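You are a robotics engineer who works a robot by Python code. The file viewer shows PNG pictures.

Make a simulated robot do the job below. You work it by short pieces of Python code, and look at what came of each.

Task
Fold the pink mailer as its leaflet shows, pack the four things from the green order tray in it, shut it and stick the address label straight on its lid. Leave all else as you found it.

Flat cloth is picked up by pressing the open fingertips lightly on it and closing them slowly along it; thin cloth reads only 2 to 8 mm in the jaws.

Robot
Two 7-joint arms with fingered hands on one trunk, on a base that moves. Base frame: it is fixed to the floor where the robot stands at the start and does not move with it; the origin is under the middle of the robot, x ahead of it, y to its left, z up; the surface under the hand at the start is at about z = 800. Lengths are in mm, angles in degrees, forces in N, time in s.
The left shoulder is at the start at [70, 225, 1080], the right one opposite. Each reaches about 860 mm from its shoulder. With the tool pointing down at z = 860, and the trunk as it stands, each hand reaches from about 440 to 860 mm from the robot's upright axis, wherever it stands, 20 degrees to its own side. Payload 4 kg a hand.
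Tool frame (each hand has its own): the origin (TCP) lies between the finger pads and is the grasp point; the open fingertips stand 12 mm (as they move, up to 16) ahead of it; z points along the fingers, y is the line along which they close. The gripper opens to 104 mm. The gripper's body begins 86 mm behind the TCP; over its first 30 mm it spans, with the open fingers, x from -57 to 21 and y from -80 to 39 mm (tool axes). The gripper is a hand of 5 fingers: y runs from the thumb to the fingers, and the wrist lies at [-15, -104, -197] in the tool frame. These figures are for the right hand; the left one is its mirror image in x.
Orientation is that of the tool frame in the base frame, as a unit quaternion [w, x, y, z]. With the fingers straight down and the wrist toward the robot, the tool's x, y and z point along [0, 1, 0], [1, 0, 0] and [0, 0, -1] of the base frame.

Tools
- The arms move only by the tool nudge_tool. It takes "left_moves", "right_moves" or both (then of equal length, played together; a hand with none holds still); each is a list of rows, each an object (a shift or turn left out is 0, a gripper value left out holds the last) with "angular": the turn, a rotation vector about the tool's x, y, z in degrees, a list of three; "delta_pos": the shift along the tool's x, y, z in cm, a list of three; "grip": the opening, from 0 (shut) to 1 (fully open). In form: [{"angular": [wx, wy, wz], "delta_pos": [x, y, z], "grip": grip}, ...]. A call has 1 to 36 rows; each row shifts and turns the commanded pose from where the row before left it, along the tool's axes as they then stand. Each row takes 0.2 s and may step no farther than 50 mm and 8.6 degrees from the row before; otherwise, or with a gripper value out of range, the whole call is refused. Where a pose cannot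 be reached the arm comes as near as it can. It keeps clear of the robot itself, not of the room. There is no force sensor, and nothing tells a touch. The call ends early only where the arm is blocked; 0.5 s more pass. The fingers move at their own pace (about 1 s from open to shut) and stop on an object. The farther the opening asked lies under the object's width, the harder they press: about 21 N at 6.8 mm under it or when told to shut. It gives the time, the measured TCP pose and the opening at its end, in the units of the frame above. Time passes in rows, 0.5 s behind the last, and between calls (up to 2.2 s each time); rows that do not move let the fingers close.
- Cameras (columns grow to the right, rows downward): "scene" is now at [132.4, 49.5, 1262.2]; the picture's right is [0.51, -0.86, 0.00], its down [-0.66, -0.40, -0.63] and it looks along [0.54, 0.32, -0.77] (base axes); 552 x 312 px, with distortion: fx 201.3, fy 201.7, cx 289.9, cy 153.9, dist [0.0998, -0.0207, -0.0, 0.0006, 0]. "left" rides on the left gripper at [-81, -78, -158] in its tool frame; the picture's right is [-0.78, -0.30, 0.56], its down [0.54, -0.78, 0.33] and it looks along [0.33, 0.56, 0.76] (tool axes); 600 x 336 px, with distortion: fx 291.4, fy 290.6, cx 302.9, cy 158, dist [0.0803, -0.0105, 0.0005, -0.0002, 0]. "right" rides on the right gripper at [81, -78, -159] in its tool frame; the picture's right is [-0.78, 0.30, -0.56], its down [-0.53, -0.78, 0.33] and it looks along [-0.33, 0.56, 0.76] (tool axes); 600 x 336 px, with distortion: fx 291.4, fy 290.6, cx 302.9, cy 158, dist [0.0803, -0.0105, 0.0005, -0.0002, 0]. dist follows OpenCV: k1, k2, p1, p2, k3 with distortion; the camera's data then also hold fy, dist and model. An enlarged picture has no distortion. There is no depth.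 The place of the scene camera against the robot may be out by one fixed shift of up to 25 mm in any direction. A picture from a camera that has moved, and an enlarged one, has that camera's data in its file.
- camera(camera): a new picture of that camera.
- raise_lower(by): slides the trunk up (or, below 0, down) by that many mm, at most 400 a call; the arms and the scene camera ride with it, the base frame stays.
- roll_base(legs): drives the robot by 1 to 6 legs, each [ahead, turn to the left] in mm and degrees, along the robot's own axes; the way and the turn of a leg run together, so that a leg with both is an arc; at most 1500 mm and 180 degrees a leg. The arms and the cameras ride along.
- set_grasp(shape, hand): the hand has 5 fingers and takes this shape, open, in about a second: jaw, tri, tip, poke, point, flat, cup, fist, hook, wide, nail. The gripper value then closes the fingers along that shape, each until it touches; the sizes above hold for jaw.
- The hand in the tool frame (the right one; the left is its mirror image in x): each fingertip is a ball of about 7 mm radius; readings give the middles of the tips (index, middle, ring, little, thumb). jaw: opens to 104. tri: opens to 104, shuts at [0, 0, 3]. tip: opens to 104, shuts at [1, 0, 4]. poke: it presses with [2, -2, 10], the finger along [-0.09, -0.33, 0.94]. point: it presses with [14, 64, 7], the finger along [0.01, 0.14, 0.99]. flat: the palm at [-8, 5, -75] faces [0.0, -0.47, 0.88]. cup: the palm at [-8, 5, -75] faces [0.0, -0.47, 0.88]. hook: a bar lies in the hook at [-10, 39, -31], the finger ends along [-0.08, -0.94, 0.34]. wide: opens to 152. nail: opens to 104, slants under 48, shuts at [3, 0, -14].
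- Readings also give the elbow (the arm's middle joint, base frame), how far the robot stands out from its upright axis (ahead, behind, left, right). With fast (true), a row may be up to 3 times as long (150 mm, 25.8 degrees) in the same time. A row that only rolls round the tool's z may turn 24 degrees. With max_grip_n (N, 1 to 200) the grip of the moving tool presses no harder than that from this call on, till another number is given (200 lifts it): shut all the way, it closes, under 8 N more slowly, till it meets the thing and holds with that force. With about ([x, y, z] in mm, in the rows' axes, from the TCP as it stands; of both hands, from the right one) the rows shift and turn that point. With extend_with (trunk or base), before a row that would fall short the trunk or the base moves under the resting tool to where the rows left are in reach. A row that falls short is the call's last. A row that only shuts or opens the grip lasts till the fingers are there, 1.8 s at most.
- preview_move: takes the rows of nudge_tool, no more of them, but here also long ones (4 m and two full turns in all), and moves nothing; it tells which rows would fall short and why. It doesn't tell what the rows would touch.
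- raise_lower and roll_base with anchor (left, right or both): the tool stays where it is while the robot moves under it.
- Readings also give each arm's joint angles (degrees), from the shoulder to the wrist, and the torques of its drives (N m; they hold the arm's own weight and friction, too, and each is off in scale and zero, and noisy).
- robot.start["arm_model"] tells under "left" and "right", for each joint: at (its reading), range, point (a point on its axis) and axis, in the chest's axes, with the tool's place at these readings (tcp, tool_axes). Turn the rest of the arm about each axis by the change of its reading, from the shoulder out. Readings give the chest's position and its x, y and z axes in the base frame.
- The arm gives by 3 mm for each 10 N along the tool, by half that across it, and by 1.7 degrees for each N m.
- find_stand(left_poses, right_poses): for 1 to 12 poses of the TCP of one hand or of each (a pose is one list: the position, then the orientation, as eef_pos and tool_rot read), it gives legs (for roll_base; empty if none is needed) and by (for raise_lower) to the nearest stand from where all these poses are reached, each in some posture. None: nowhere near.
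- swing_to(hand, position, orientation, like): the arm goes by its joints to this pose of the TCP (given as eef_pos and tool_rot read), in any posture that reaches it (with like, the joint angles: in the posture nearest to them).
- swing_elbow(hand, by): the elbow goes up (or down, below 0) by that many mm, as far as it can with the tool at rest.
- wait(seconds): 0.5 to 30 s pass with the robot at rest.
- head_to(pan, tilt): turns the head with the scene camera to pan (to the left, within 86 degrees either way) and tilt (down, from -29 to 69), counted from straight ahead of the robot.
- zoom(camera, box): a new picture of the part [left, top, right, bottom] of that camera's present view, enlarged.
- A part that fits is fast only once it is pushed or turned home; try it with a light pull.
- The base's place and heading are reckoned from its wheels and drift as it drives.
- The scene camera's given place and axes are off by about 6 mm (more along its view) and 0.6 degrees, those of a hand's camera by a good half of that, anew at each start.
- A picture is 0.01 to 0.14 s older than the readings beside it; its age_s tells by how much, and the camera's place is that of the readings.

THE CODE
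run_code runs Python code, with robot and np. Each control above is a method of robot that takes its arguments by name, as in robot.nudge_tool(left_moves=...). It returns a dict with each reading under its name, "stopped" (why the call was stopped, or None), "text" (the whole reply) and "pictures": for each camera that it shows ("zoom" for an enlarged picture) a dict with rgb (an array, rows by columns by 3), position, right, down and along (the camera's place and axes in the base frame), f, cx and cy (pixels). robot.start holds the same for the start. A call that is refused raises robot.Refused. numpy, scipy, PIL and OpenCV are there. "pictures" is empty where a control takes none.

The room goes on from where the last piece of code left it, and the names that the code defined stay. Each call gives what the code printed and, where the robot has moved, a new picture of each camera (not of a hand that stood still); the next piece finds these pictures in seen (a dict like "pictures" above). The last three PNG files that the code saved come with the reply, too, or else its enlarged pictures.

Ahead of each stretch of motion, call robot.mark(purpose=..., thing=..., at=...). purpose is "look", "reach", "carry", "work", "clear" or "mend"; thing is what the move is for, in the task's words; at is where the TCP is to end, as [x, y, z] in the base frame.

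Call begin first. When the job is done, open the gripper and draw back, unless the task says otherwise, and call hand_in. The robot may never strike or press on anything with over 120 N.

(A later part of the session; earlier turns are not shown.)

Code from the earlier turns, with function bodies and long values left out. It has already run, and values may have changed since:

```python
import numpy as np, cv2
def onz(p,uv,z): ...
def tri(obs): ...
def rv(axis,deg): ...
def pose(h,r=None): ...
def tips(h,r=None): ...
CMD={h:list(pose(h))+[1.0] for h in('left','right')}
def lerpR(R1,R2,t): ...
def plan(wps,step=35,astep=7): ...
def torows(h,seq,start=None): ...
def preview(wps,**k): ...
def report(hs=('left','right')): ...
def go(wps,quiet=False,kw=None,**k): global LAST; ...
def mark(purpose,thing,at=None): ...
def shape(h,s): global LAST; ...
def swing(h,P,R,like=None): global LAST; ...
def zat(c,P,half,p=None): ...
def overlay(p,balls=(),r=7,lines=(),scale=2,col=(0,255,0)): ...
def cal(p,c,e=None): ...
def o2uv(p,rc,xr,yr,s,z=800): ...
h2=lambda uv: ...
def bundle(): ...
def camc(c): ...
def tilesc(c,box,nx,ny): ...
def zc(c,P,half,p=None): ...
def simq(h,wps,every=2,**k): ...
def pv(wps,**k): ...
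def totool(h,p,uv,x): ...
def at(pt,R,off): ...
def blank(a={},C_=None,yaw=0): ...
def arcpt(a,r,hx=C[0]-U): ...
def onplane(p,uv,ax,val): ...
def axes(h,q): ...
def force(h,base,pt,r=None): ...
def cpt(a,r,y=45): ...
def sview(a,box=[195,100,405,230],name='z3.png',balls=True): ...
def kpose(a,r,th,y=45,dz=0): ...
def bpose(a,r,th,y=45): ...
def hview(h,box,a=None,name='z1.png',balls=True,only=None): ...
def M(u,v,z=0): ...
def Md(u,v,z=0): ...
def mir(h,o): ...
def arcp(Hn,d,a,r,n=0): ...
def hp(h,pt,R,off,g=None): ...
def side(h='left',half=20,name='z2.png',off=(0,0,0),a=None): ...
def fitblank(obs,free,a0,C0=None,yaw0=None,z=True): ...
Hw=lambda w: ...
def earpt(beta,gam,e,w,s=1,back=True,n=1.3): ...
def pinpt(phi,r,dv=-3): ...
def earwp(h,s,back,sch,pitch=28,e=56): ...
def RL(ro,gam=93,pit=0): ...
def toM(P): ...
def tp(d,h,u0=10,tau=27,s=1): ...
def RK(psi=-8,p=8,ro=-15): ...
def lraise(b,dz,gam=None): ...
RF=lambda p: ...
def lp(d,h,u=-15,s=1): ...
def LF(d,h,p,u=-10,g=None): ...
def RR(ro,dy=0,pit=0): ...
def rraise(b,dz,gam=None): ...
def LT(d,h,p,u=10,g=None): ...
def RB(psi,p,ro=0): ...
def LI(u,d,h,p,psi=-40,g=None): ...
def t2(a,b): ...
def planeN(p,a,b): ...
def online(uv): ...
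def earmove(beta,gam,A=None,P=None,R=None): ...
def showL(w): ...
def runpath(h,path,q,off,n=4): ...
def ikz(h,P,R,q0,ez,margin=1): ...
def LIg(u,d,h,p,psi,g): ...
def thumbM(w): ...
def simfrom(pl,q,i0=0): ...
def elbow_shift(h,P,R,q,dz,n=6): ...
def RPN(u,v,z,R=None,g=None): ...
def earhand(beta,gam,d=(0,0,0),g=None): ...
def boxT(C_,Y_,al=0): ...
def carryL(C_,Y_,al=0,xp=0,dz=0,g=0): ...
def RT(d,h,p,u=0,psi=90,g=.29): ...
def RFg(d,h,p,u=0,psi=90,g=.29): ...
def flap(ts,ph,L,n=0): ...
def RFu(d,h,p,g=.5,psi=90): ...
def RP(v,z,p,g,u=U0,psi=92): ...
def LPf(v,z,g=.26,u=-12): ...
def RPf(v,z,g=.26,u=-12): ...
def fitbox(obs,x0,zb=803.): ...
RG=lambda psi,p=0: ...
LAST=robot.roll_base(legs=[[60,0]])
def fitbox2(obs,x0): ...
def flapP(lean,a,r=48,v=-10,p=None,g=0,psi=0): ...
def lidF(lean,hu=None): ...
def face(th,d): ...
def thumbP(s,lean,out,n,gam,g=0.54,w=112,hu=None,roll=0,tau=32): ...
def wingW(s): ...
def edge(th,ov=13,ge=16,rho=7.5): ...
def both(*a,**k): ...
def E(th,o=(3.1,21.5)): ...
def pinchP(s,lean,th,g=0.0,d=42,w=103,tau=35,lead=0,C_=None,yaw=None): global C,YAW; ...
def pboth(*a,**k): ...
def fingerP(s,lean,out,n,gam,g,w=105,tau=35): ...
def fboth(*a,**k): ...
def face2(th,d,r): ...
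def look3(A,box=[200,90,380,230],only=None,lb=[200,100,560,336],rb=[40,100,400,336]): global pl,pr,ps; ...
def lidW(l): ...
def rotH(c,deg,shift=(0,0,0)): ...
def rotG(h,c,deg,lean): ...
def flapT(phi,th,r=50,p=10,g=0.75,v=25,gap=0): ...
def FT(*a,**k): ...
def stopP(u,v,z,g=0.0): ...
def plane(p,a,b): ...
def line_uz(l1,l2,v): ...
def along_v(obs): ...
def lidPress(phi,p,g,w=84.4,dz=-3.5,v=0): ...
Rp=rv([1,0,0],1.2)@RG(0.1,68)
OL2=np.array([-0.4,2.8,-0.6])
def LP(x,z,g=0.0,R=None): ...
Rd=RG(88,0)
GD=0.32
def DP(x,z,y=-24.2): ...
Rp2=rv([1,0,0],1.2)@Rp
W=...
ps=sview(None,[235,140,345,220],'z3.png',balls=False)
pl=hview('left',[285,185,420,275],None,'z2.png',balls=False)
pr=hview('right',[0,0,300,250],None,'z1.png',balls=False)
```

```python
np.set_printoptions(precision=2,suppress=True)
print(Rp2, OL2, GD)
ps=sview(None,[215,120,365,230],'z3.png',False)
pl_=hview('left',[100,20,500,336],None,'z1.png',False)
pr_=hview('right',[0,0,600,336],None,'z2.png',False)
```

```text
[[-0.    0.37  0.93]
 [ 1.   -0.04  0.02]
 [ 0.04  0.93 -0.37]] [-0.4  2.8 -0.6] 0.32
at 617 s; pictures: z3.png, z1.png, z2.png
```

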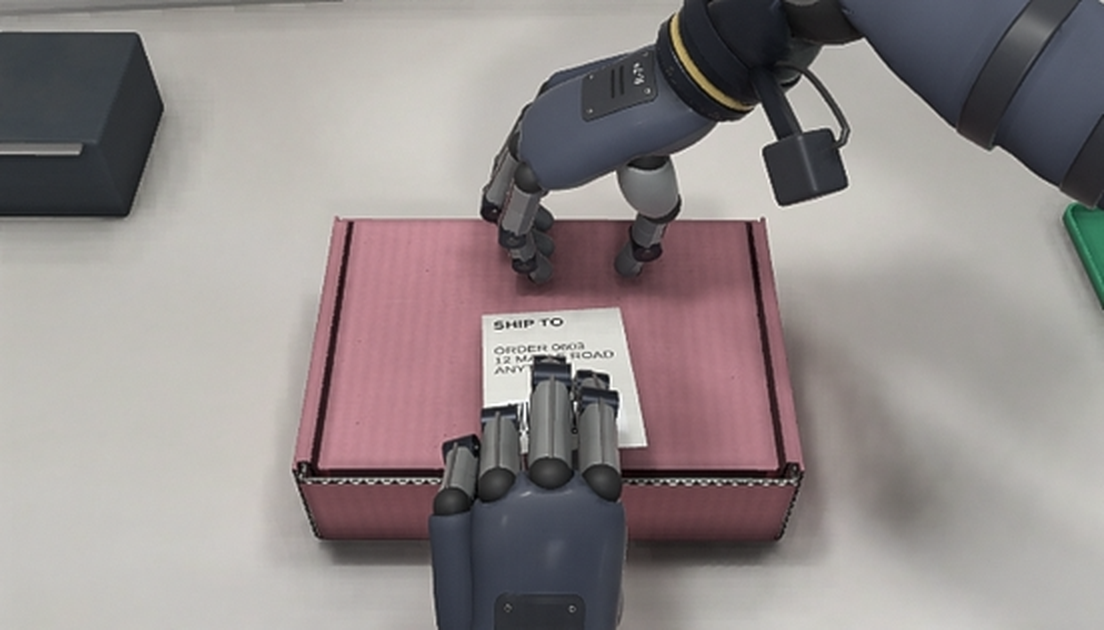

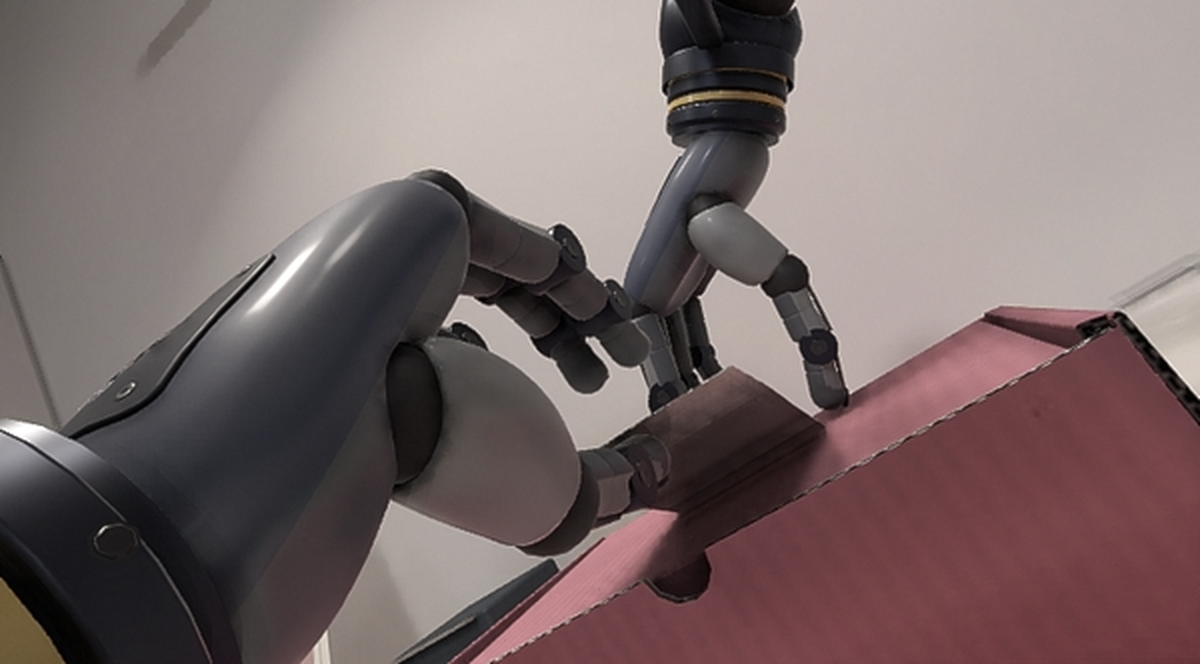

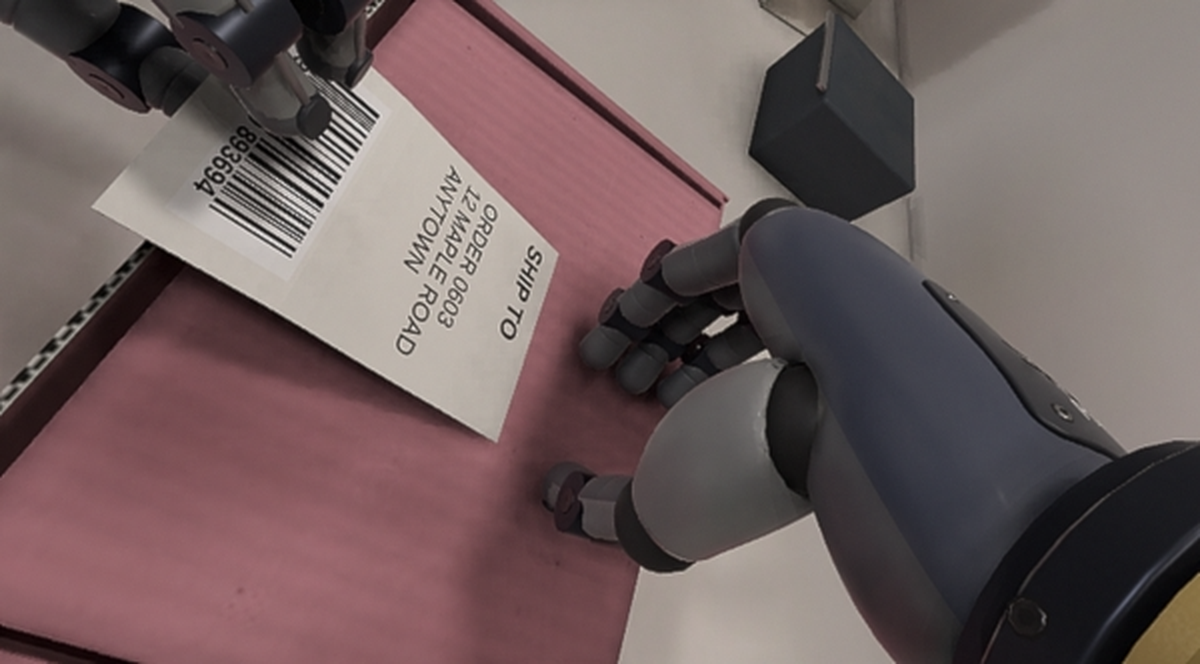

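```python
mark('mend','address label',[494,-12,921])
wl=[dict(left=((492,-10,921),Rp2,0.0),right=DP(616,918),n=5),dict(n=3)]
go(wl)
print(tips('left'),LAST['left_gripper_width'])
ps=sview(None,[235,140,345,220],'z3.png',False)
pl_=hview('left',[200,100,480,300],None,'z1.png',False)
pr_=hview('right',[0,0,600,336],None,'z2.png',False)
```

```text
left P [493.08 -12.94 922.1 ] err [ 1.08 -2.94  1.1 ] rot err [ 0.11 -0.09  0.03] w 8.9 q [ 30.8  18.2 -99.  107.1 -76.7 -97.5  90.8]
right P [616.68 -24.2  919.5 ] err [ 1.68 -0.8   1.5 ] rot err [ 0.47 -0.66 -0.03] w 34.7 q [ 62.3  26.3 -65.7  83.   87.5 -67.7 -41.6]
t 618.6 chest [  69.48   -0.5  1220.9 ] stopped None
[[498.41 -21.43 928.76]
 [497.18  -4.34 929.23]
 [430.52  11.29 941.42]
 [426.15  22.38 943.97]
 [492.23 -15.64 922.  ]] 8.9
at 619 s; pictures: scene, right, left, z3.png, z1.png, z2.png
```

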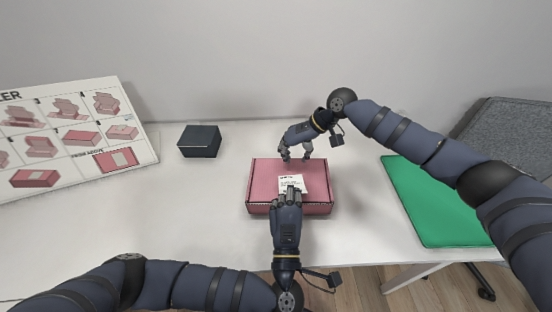

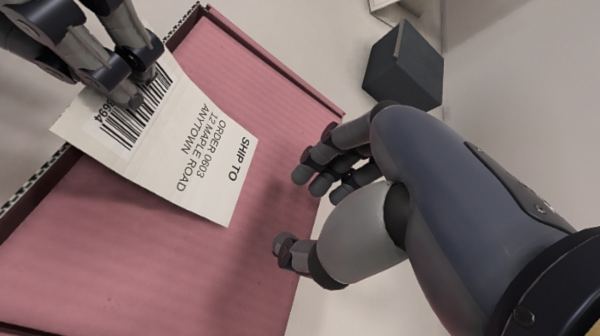

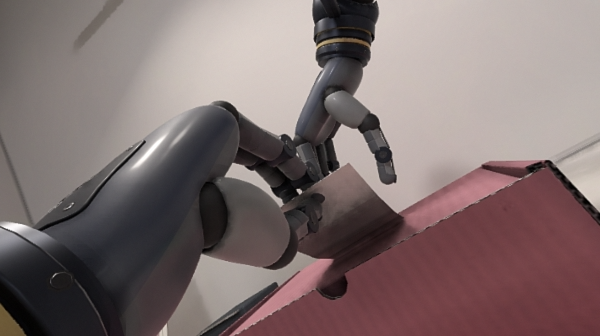

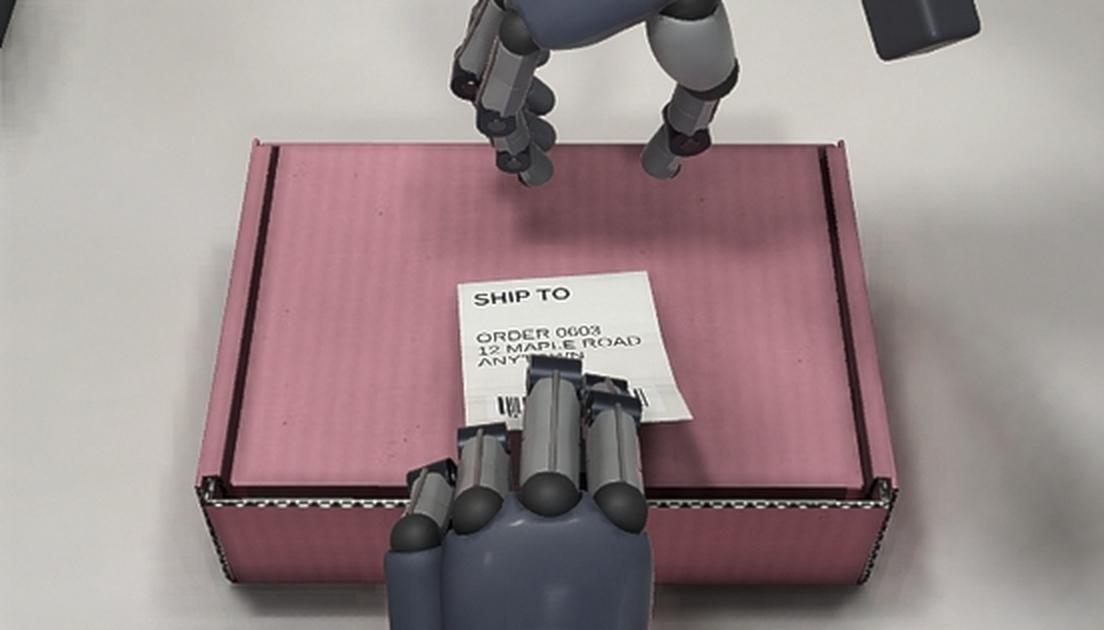

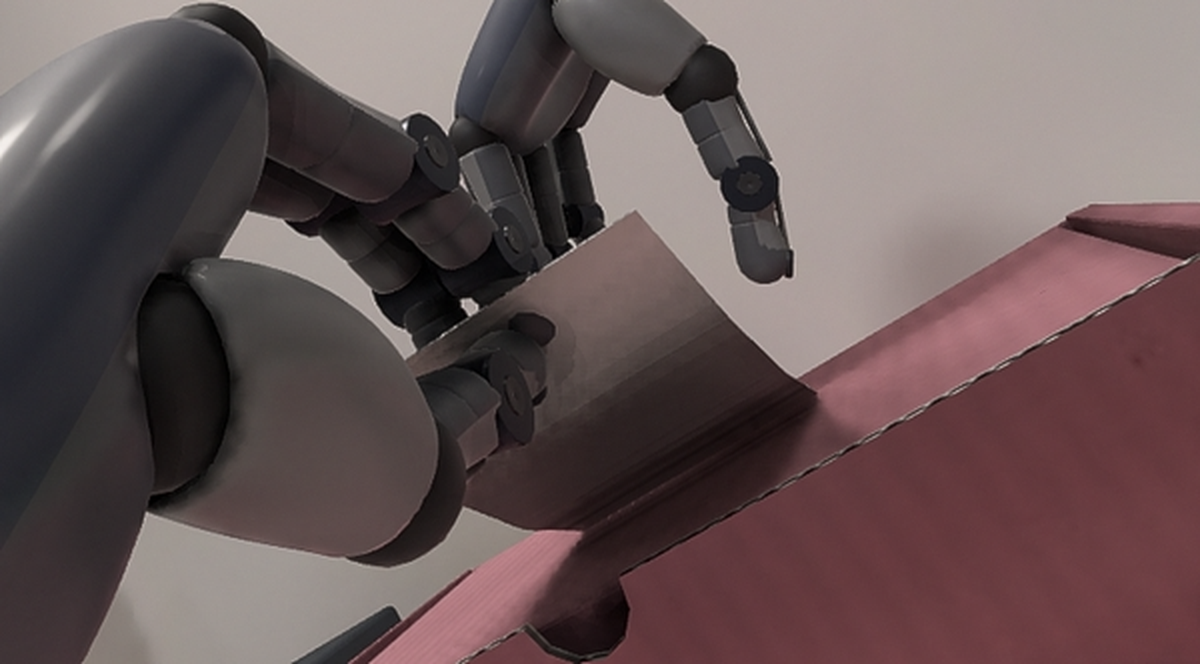

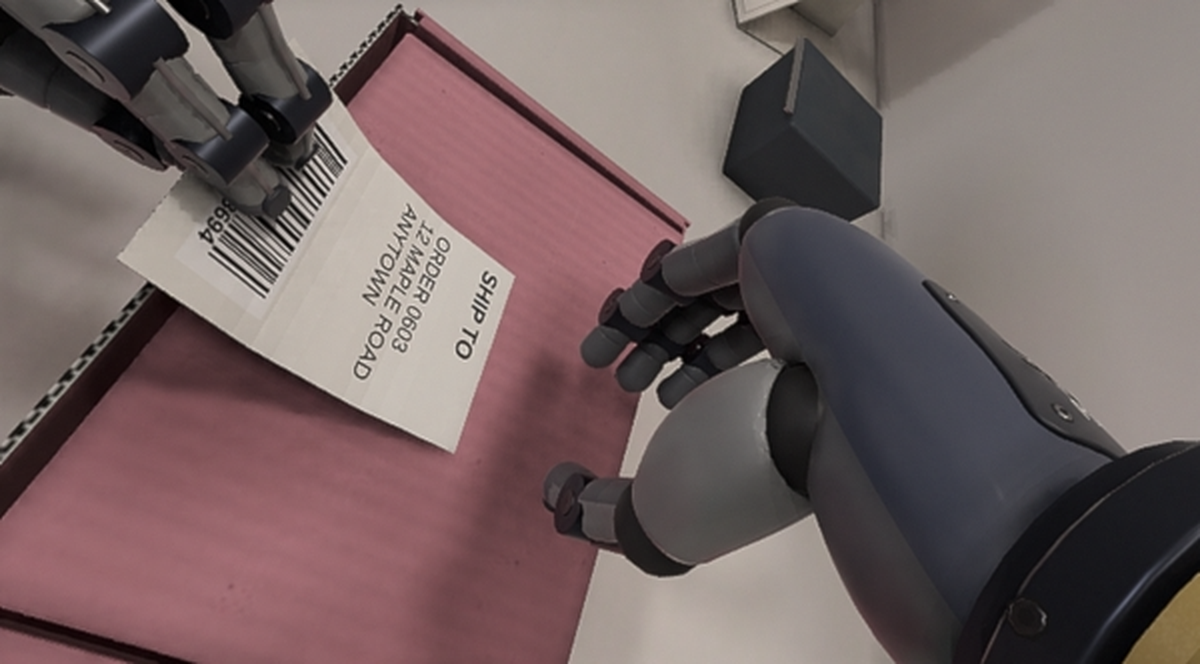

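```python
for nm,a,b in [('farL',(458,283),(515,274)),('farR',(647,271),(454,452)),('nearR',(692,420),(118,258))]:
    print(nm,tri([(ps,h2(a)),(pr_,h2(b))]))
print('nearR',tri([(ps,h2((692,420))),(pr_,h2((118,258))),(pl_,h2((637,210)))]))
print('farR',tri([(ps,h2((647,271))),(pr_,h2((454,452))),(pl_,h2((818,395)))]))
for nm,a,b in [('farL',(458,283),(515,274)),('farR',(647,271),(454,452))]:
    print(nm,onz(ps,h2(a),880),onz(pr_,h2(b),880))
for nm,a,z in [('lid FL',(231,485),877.3),('lid FR',(863,486),877.3),('lid BL',(279,146),882),('lid BR',(820,146),882),('botFL',(232,581),800),('botFR',(864,584),800)]:
    print(nm,onz(ps,h2(a),z))
print('lidFL right cam',onz(pr_,h2((407,33)),877.3))
```

```text
farL (array([580.76,  31.57, 884.42]), [0.6182449553213684, 0.6182449553214905])
farR (array([587.55, -43.43, 883.34]), [1.0132387759533608, 1.013238775953388])
nearR (array([489.44, -51.96, 933.51]), [1.1326959891624078, 1.1326959891624429])
nearR (array([489.67, -52.23, 932.76]), [0.8671750289277182, 1.5063099067311094, 0.7404777805784962])
farR (array([588.92, -43.3 , 880.39]), [1.0564675454255676, 1.4726130154109807, 0.5542193430314819])
farL [583.26  31.54 880.  ] [582.41  35.04 880.  ]
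farR [589.09 -44.38 880.  ] [589.24 -41.66 880.  ]
lid FL [495.26 111.21 877.3 ]
lid FR [ 494.61 -119.43  877.3 ]
lid BL [653.59 110.78 882.  ]
lid BR [ 653.4  -121.12  882.  ]
botFL [494.54 122.24 800.  ]
botFR [ 492.97 -130.94  800.  ]
lidFL right cam [495.03 112.28 877.3 ]
at 619 s; pictures: none, as the robot has not moved
```

```python
Rp3=rv([0,0,1],-5)@Rp2
def LP3(x,z,g=0.0,y=-24.1,R=None): return (np.array([x,y,z])+OL2,Rp3 if R is None else R,g)
wl=[dict(left=LP3(538.5,922),n=5,ease=True),dict(left=LP3(534.5,907),n=3)]
simq('left',wl,3)
mark('carry','address label',[534.5,-24.1,907])
go(wl)
print(tips('left'),LAST['left_gripper_width'])
ps=sview(None,[235,140,345,220],'z3.png',False)
pl_=hview('left',[200,100,480,300],None,'z1.png',False)
pr_=hview('right',[40,30,400,300],None,'z2.png',False)
```

```text
0 [498.79 -11.66 921.06] [ 31.34  18.89 -98.96 107.15 -76.24 -96.53  91.76] e0 elb [302.46 312.47 947.38]
3 [531.31 -19.64 921.34] [ 34.86  19.72 -97.65 104.91 -72.69 -90.75  95.67] e0 elb [318.57 317.02 959.23]
6 [535.43 -21.3  911.4 ] [ 34.87  19.57 -97.96 102.78 -72.83 -89.75  97.84] e0 elb [318.7  316.18 959.01]
7 [534.1 -21.3 906.4] [ 34.52  19.41 -98.23 101.97 -73.22 -89.88  98.51] e0 elb [317.13 315.32 957.65]
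left P [535.65 -23.52 908.3 ] err [ 1.55 -2.22  1.9 ] rot err [-0.34 -0.09  0.11] w 4.6 q [ 33.8  18.9 -96.9 101.4 -73.6 -88.9  98.4]
t 620.5 chest [  69.48   -0.5  1220.9 ] stopped None
[[541.72 -31.19 914.52]
 [540.57 -14.2  914.11]
 [475.13   6.94 930.91]
 [470.71  17.54 931.25]
 [534.95 -24.21 906.69]] 4.6
at 621 s; pictures: scene, left, z3.png, z1.png, z2.png
```

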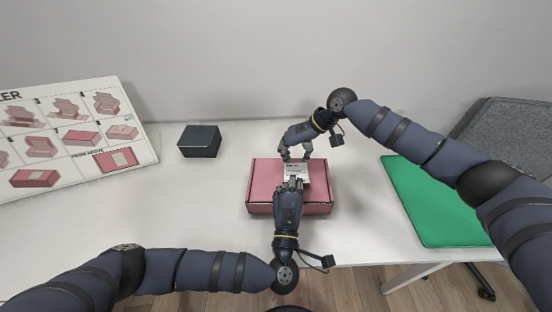

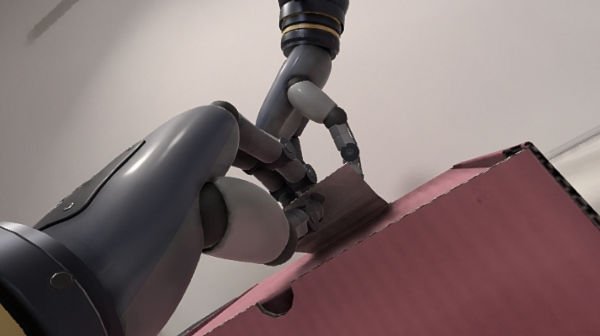

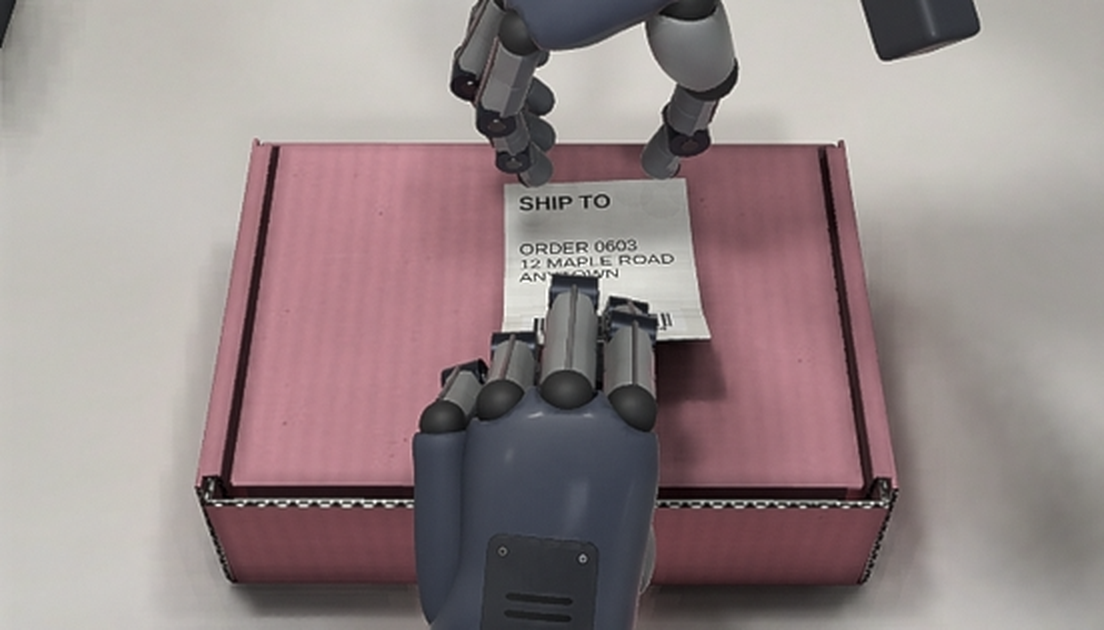

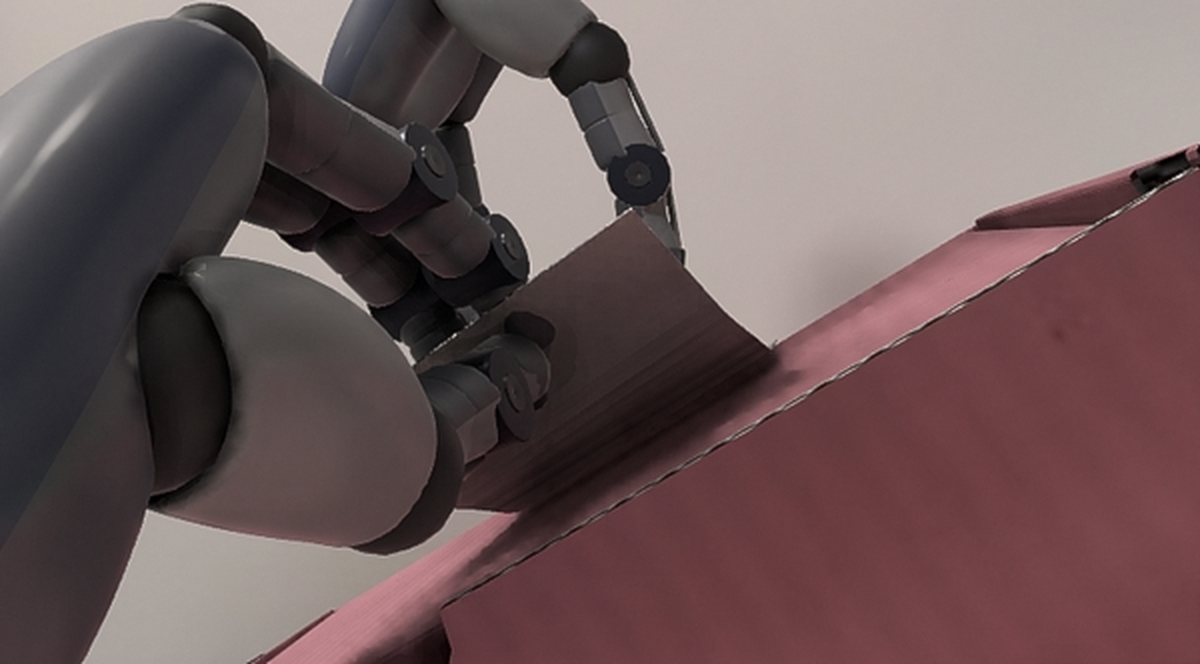

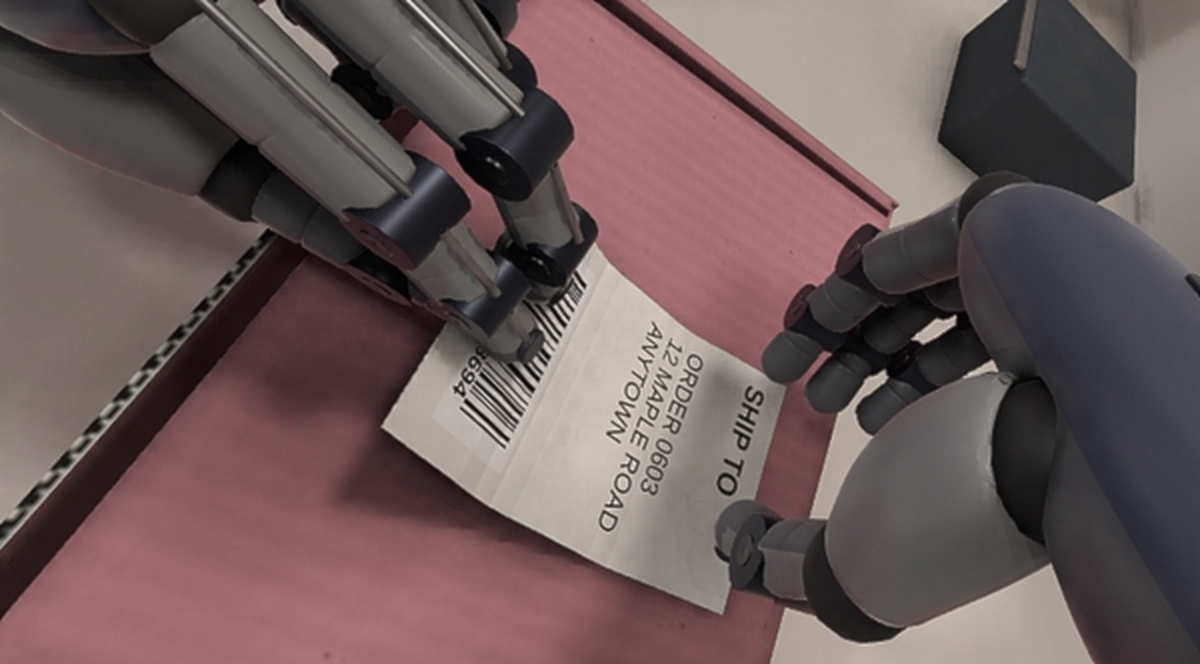

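```python
for nm,a,b in [('farL',(504,184),(786,385)),('farR',(686,179),(723,613)),('nearR',(710,339),(383,426))]:
    print(nm,tri([(ps,h2(a)),(pr_,h2(b))]))
for nm,a,b in [('farL',(504,184),(786,385)),('farR',(686,179),(723,613))]:
    print(nm,onz(ps,h2(a),881.3),onz(pr_,h2(b),881.3))
print('bendR2',onz(pr_,h2((597,563)),880.5),'bendL2',onz(pr_,h2((684,325)),880.5))
pz=sview(None,[272,153,318,190],'z3.png',False)
pz2=hview('right',[130,110,310,240],None,'z2.png',False)
```

```text
farL (array([630.81,  14.09, 884.97]), [0.5346516689590138, 0.5346516689590258])
farR (array([632.65, -61.43, 886.67]), [1.207766140629177, 1.2077661406292117])
nearR (array([530.71, -61.86, 920.06]), [1.0989928107260922, 1.0989928107260998])
farL [633.14  14.   881.3 ] [633.23  16.58 881.3 ]
farR [635.78 -62.69 881.3 ] [636.58 -59.55 881.3 ]
bendR2 [595.61 -60.72 880.5 ] bendL2 [591.44  16.44 880.5 ]
at 621 s; pictures: z3.png, z2.png
```

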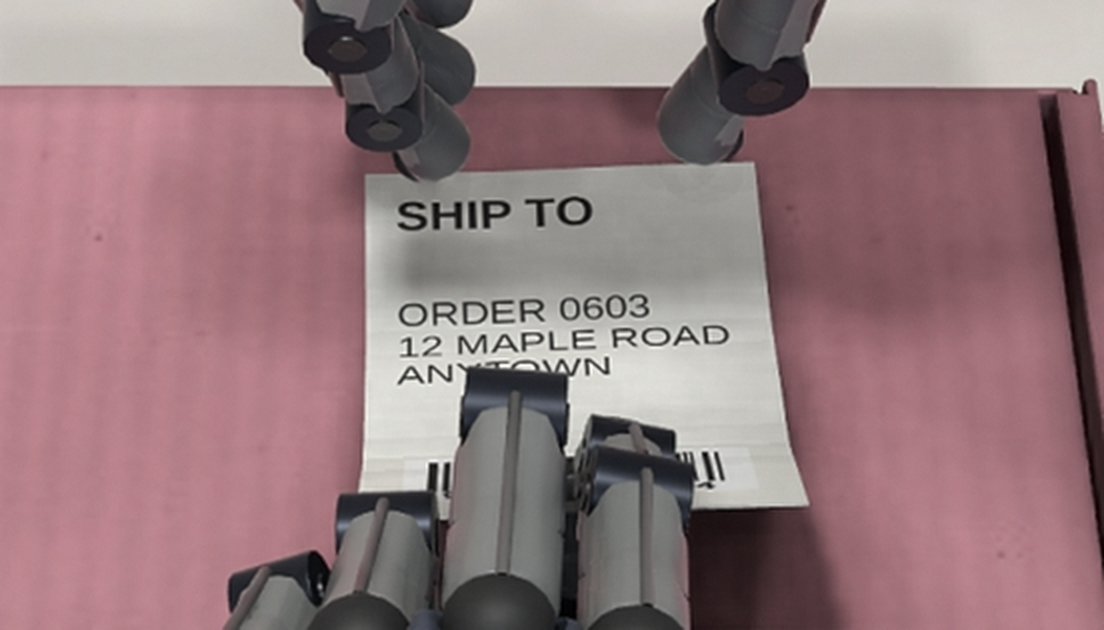

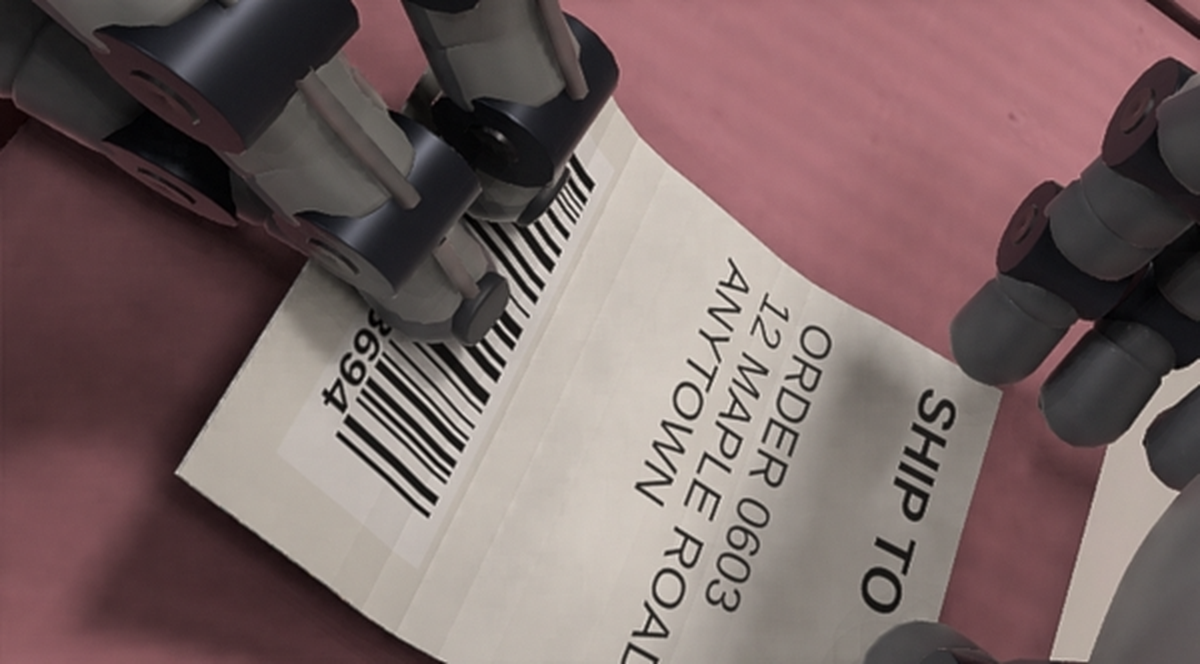

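```python
from scipy.ndimage import map_coordinates
def edgepts(p,a,b,n=12,w=5,ch=1):
    im=p['rgb'][:,:,ch].astype(float); a=h2(a);b=h2(b); d=(b-a)/np.linalg.norm(b-a); nn=np.array([-d[1],d[0]]); out=[]
    for t in np.linspace(0,1,n):
        c=a+(b-a)*t; s=np.linspace(-w,w,8*w+1); v=0
        for k in (-1.5,0,1.5):
            pts=c+k*d+np.outer(s,nn); v=v+map_coordinates(im,[pts[:,1],pts[:,0]],order=1)
        g=np.abs(np.gradient(v)); g=np.clip(g-0.5*g.max(),0,None); out.append(c+nn*(s*g).sum()/g.sum())
    return np.array(out)
def fitl(p,a,b,z,nm='',**k):
    E=edgepts(p,a,b,**k); zz=np.linspace(*z,len(E)) if np.ndim(z) else [z]*len(E)
    X=np.array([onz(p,e,z_) for e,z_ in zip(E,zz)]); c=X.mean(0); u=np.linalg.svd(X[:,:2]-c[:2])[2][0]
    an=(np.degrees(np.arctan2(u[1],u[0]))+45)%90-45
    print(nm,'angle %.2f'%an,'from',X[0],'to',X[-1],'res %.2f'%np.std((X[:,:2]-c[:2])@[-u[1],u[0]])); return X
print(pz['position'])
fitl(pz,(366,185),(366,320),(881.3,880.3),'left far seg')
fitl(pz,(755,172),(769,315),(881.3,880.3),'right far seg')
fitl(pz,(480,170),(650,165),881.3,'far edge')
fitl(pz,(20,86),(300,87),882,'lid back L')
fitl(pz,(830,89),(1020,90),882,'lid back R')
fitl(ps,(250,486),(400,486),877.3,'lid front L')
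fitl(ps,(680,486),(850,486),877.3,'lid front R')
fitl(ps,(277,160),(233,470),(882,877.3),'lid left')
fitl(ps,(821,160),(861,470),(882,877.3),'lid right')
fitl(pz2,(800,275),(935,352),(880.4,881),'left far seg (r cam)')
fitl(pz2,(998,410),(945,605),881.3,'far edge (r cam)')
fitl(pr_,(610,569),(715,610),(880.4,881.2),'right far seg (r cam)')
pl2=hview('left',[330,160,420,230],None,'z1.png',False)
```

```text
[ 209.83   -4.93 1404.1 ]
left far seg angle 1.29 from [630.33  13.71 881.3 ] to [598.43  12.98 880.3 ] res 0.02
right far seg angle 1.60 from [633.53 -62.66 881.3 ] to [599.55 -63.54 880.3 ] res 0.03
far edge angle 3.13 from [633.69  -8.82 881.3 ] to [635.39 -42.13 881.3 ] res 0.06
lid back L angle -0.16 from [655.35  82.91 882.  ] to [655.23  27.02 882.  ] res 0.02
lid back R angle -0.39 from [654.82 -78.75 882.  ] to [ 654.61 -116.66  882.  ] res 0.03
lid front L angle -0.06 from [495.1  104.26 877.3 ] to [495.04  49.53 877.3 ] res 0.00
lid front R angle -0.18 from [494.49 -52.64 877.3 ] to [ 494.17 -114.63  877.3 ] res 0.06
lid left angle 0.35 from [645.99 111.96 882.  ] to [501.45 111.83 877.3 ] res 0.39
lid right angle -0.67 from [ 645.82 -122.09  882.  ] to [ 501.15 -119.75  877.3 ] res 0.35
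left far seg (r cam) angle 0.99 from [593.2   15.81 880.4 ] to [619.6  16.  881. ] res 0.11
far edge (r cam) angle 1.95 from [633.8   12.52 881.3 ] to [635.02 -22.04 881.3 ] res 0.06
right far seg (r cam) angle 1.02 from [599.72 -60.67 880.4 ] to [633.81 -60.08 881.2 ] res 0.02
at 621 s; pictures: z1.png
```

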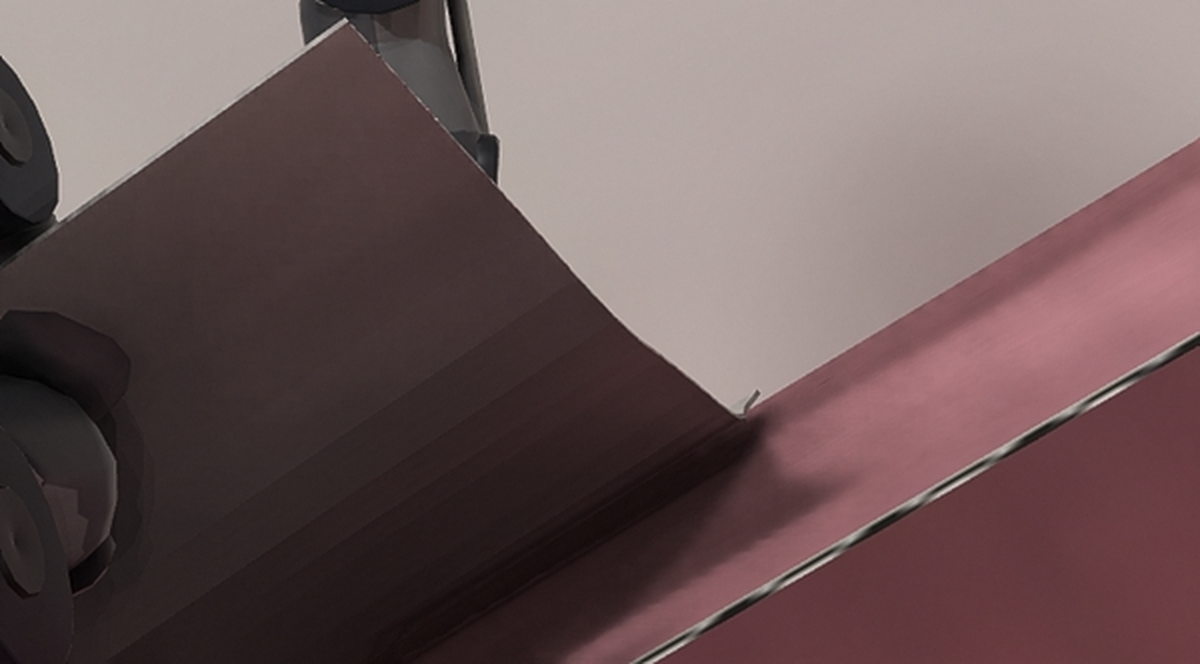

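```python
Rp4=rv([0,0,1],-0.9)@rv([1,0,0],1.5)@Rp3
mark('work','address label',[613,-24.2,886])
wl=[dict(left=LP3(531.5,904,R=Rp4,y=-24.3),right=DP(613,899),n=3),dict(right=DP(613,884),n=4),dict(n=3)]
go(wl)
print(tips('right'),LAST['right_gripper_width'],LAST['left_gripper_width'])
ps=sview(None,[235,140,345,220],'z3.png',False)
pl_=hview('left',[250,120,450,260],None,'z1.png',False)
pr_=hview('right',[100,60,400,300],None,'z2.png',False)
```

```text
left P [532.87 -23.72 906.  ] err [ 1.77 -2.22  2.6 ] rot err [-0.2   0.08  0.12] w 4.2 q [ 34.8  19.4 -98.5 101.8 -73.1 -88.9  97.6]
right P [613.3  -23.27 891.8 ] err [1.3  0.13 7.8 ] rot err [ 0.6  -0.57  0.1 ] w 29.2 q [ 59.7  25.6 -66.2  81.2  86.5 -65.4 -43.9]
t 623.0 chest [  68.21    0.83 1219.9 ] stopped None
[[607.59  -3.62 887.55]
 [625.36  -1.43 889.45]
 [642.89   0.16 892.14]
 [656.23   1.48 904.29]
 [612.37 -39.82 889.42]] 29.2 4.2
at 623 s; pictures: scene, right, left, z3.png, z1.png, z2.png
```

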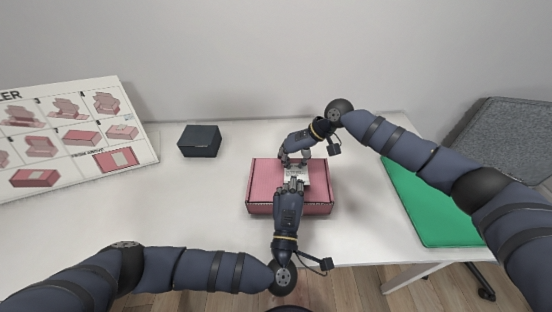

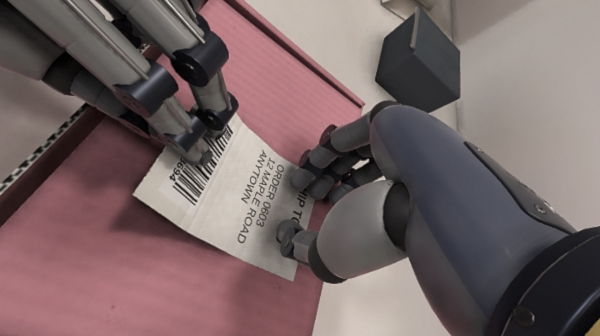

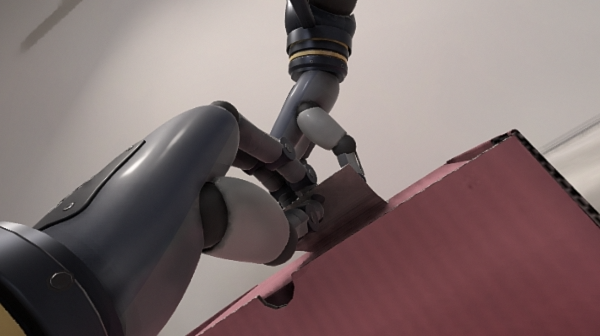

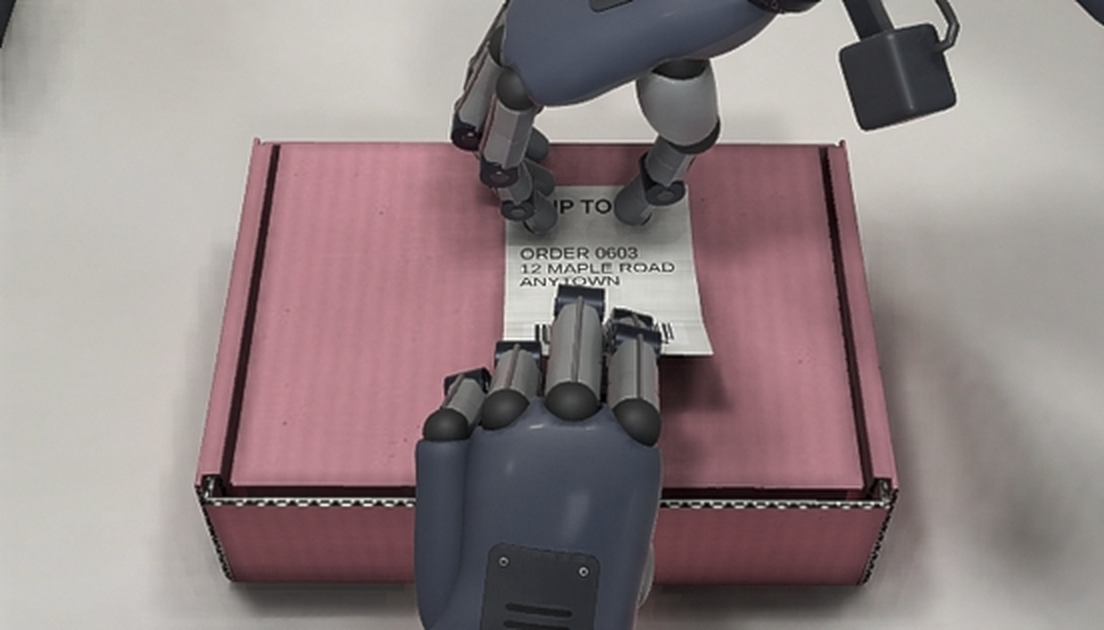

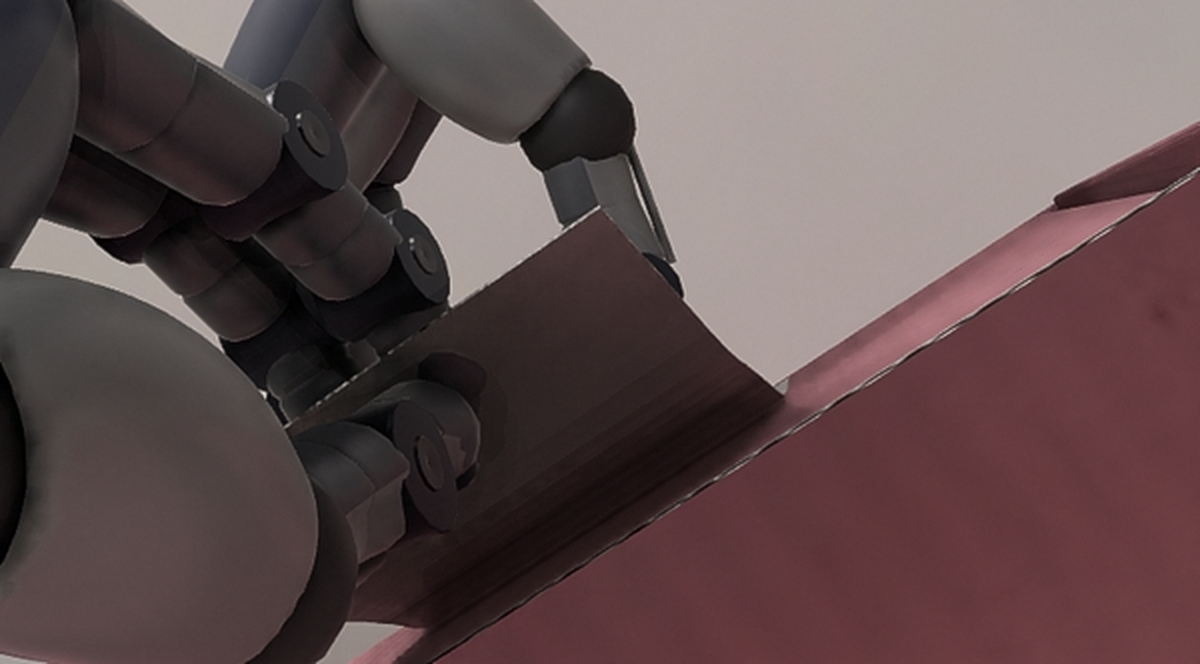

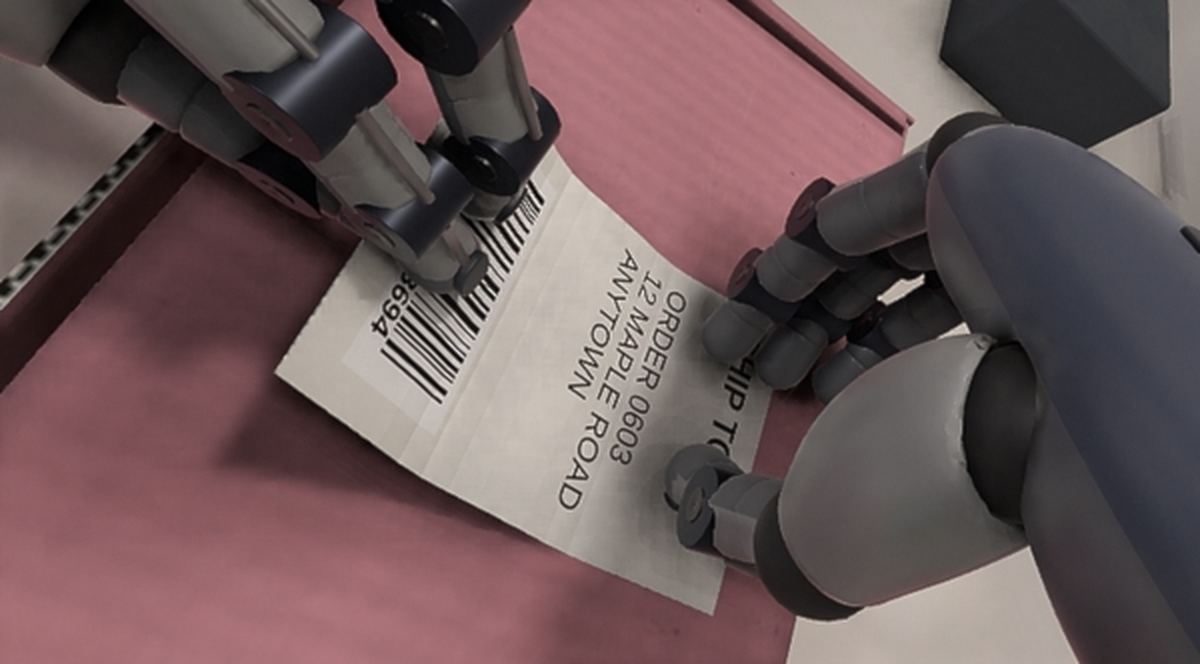

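```python
fitl(pr_,(575,556),(705,611),(880.4,881.2),'right far seg (r cam)')
fitl(pr_,(716,600),(724,568),881.3,'far edge (r cam)')
fitl(ps,(689,190),(695,245),(881.2,880.4),'right far seg')
fitl(ps,(560,185),(625,185),881.3,'far edge')
print(onz(ps,h2((688,185)),881.3),onz(pr_,h2((712,615)),881.3))
mark('clear','address label',[518,-24.3,907])
wl=[dict(left=LP3(531,908,0.2,R=Rp4,y=-24.3),n=3),dict(n=1),dict(left=LP3(518,908,0.2,R=Rp4,y=-24.3),n=3)]
go(wl)
print(tips('left'),LAST['left_gripper_width']); report()
ps=sview(None,[235,140,345,220],'z3.png',False)
pl_=hview('left',[250,120,450,260],None,'z1.png',False)
pr_=hview('right',[100,60,400,300],None,'z2.png',False)
```

```text
right far seg (r cam) angle 0.85 from [596.85 -60.21 880.4 ] to [631.16 -59.77 881.2 ] res 0.03
far edge (r cam) angle 1.17 from [633.26 -56.28 881.3 ] to [633.09 -48.88 881.3 ] res 0.01
right far seg angle 1.64 from [628.75 -61.96 881.2 ] to [600.68 -62.89 880.4 ] res 0.17
far edge angle -0.64 from [631.3   -9.35 881.3 ] to [630.48 -36.61 881.3 ] res 0.21
[631.56 -63.1  881.3 ] [633.23 -59.68 881.3 ]
left P [519.11 -22.55 908.  ] err [ 1.51 -1.05  0.6 ] rot err [-0.11 -0.05  0.1 ] w 21.9 q [ 33.7  19.8 -98.9 103.8 -74.3 -89.9  96. ]
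t 625.4 chest [  67.29   -0.14 1220.3 ] stopped None
[[528.02 -32.12 921.83]
 [528.78 -15.73 922.62]
 [468.31   6.85 923.86]
 [462.33  18.04 926.57]
 [515.2  -20.16 889.91]] 21.9
left P [519.11 -22.55 908.  ] err [ 1.51 -1.05  0.6 ] rot err [-0.11 -0.05  0.1 ] w 21.9 q [ 33.7  19.8 -98.9 103.8 -74.3 -89.9  96. ]
right P [613.65 -22.12 891.7 ] err [1.65 1.28 7.7 ] rot err [ 0.51 -0.43 -0.02] w 32.4 q [ 59.7  25.6 -66.2  81.2  86.5 -65.5 -43.8]
t 625.4 chest [  67.29   -0.14 1220.3 ] stopped None
at 625 s; pictures: scene, right, left, z3.png, z1.png, z2.png
```

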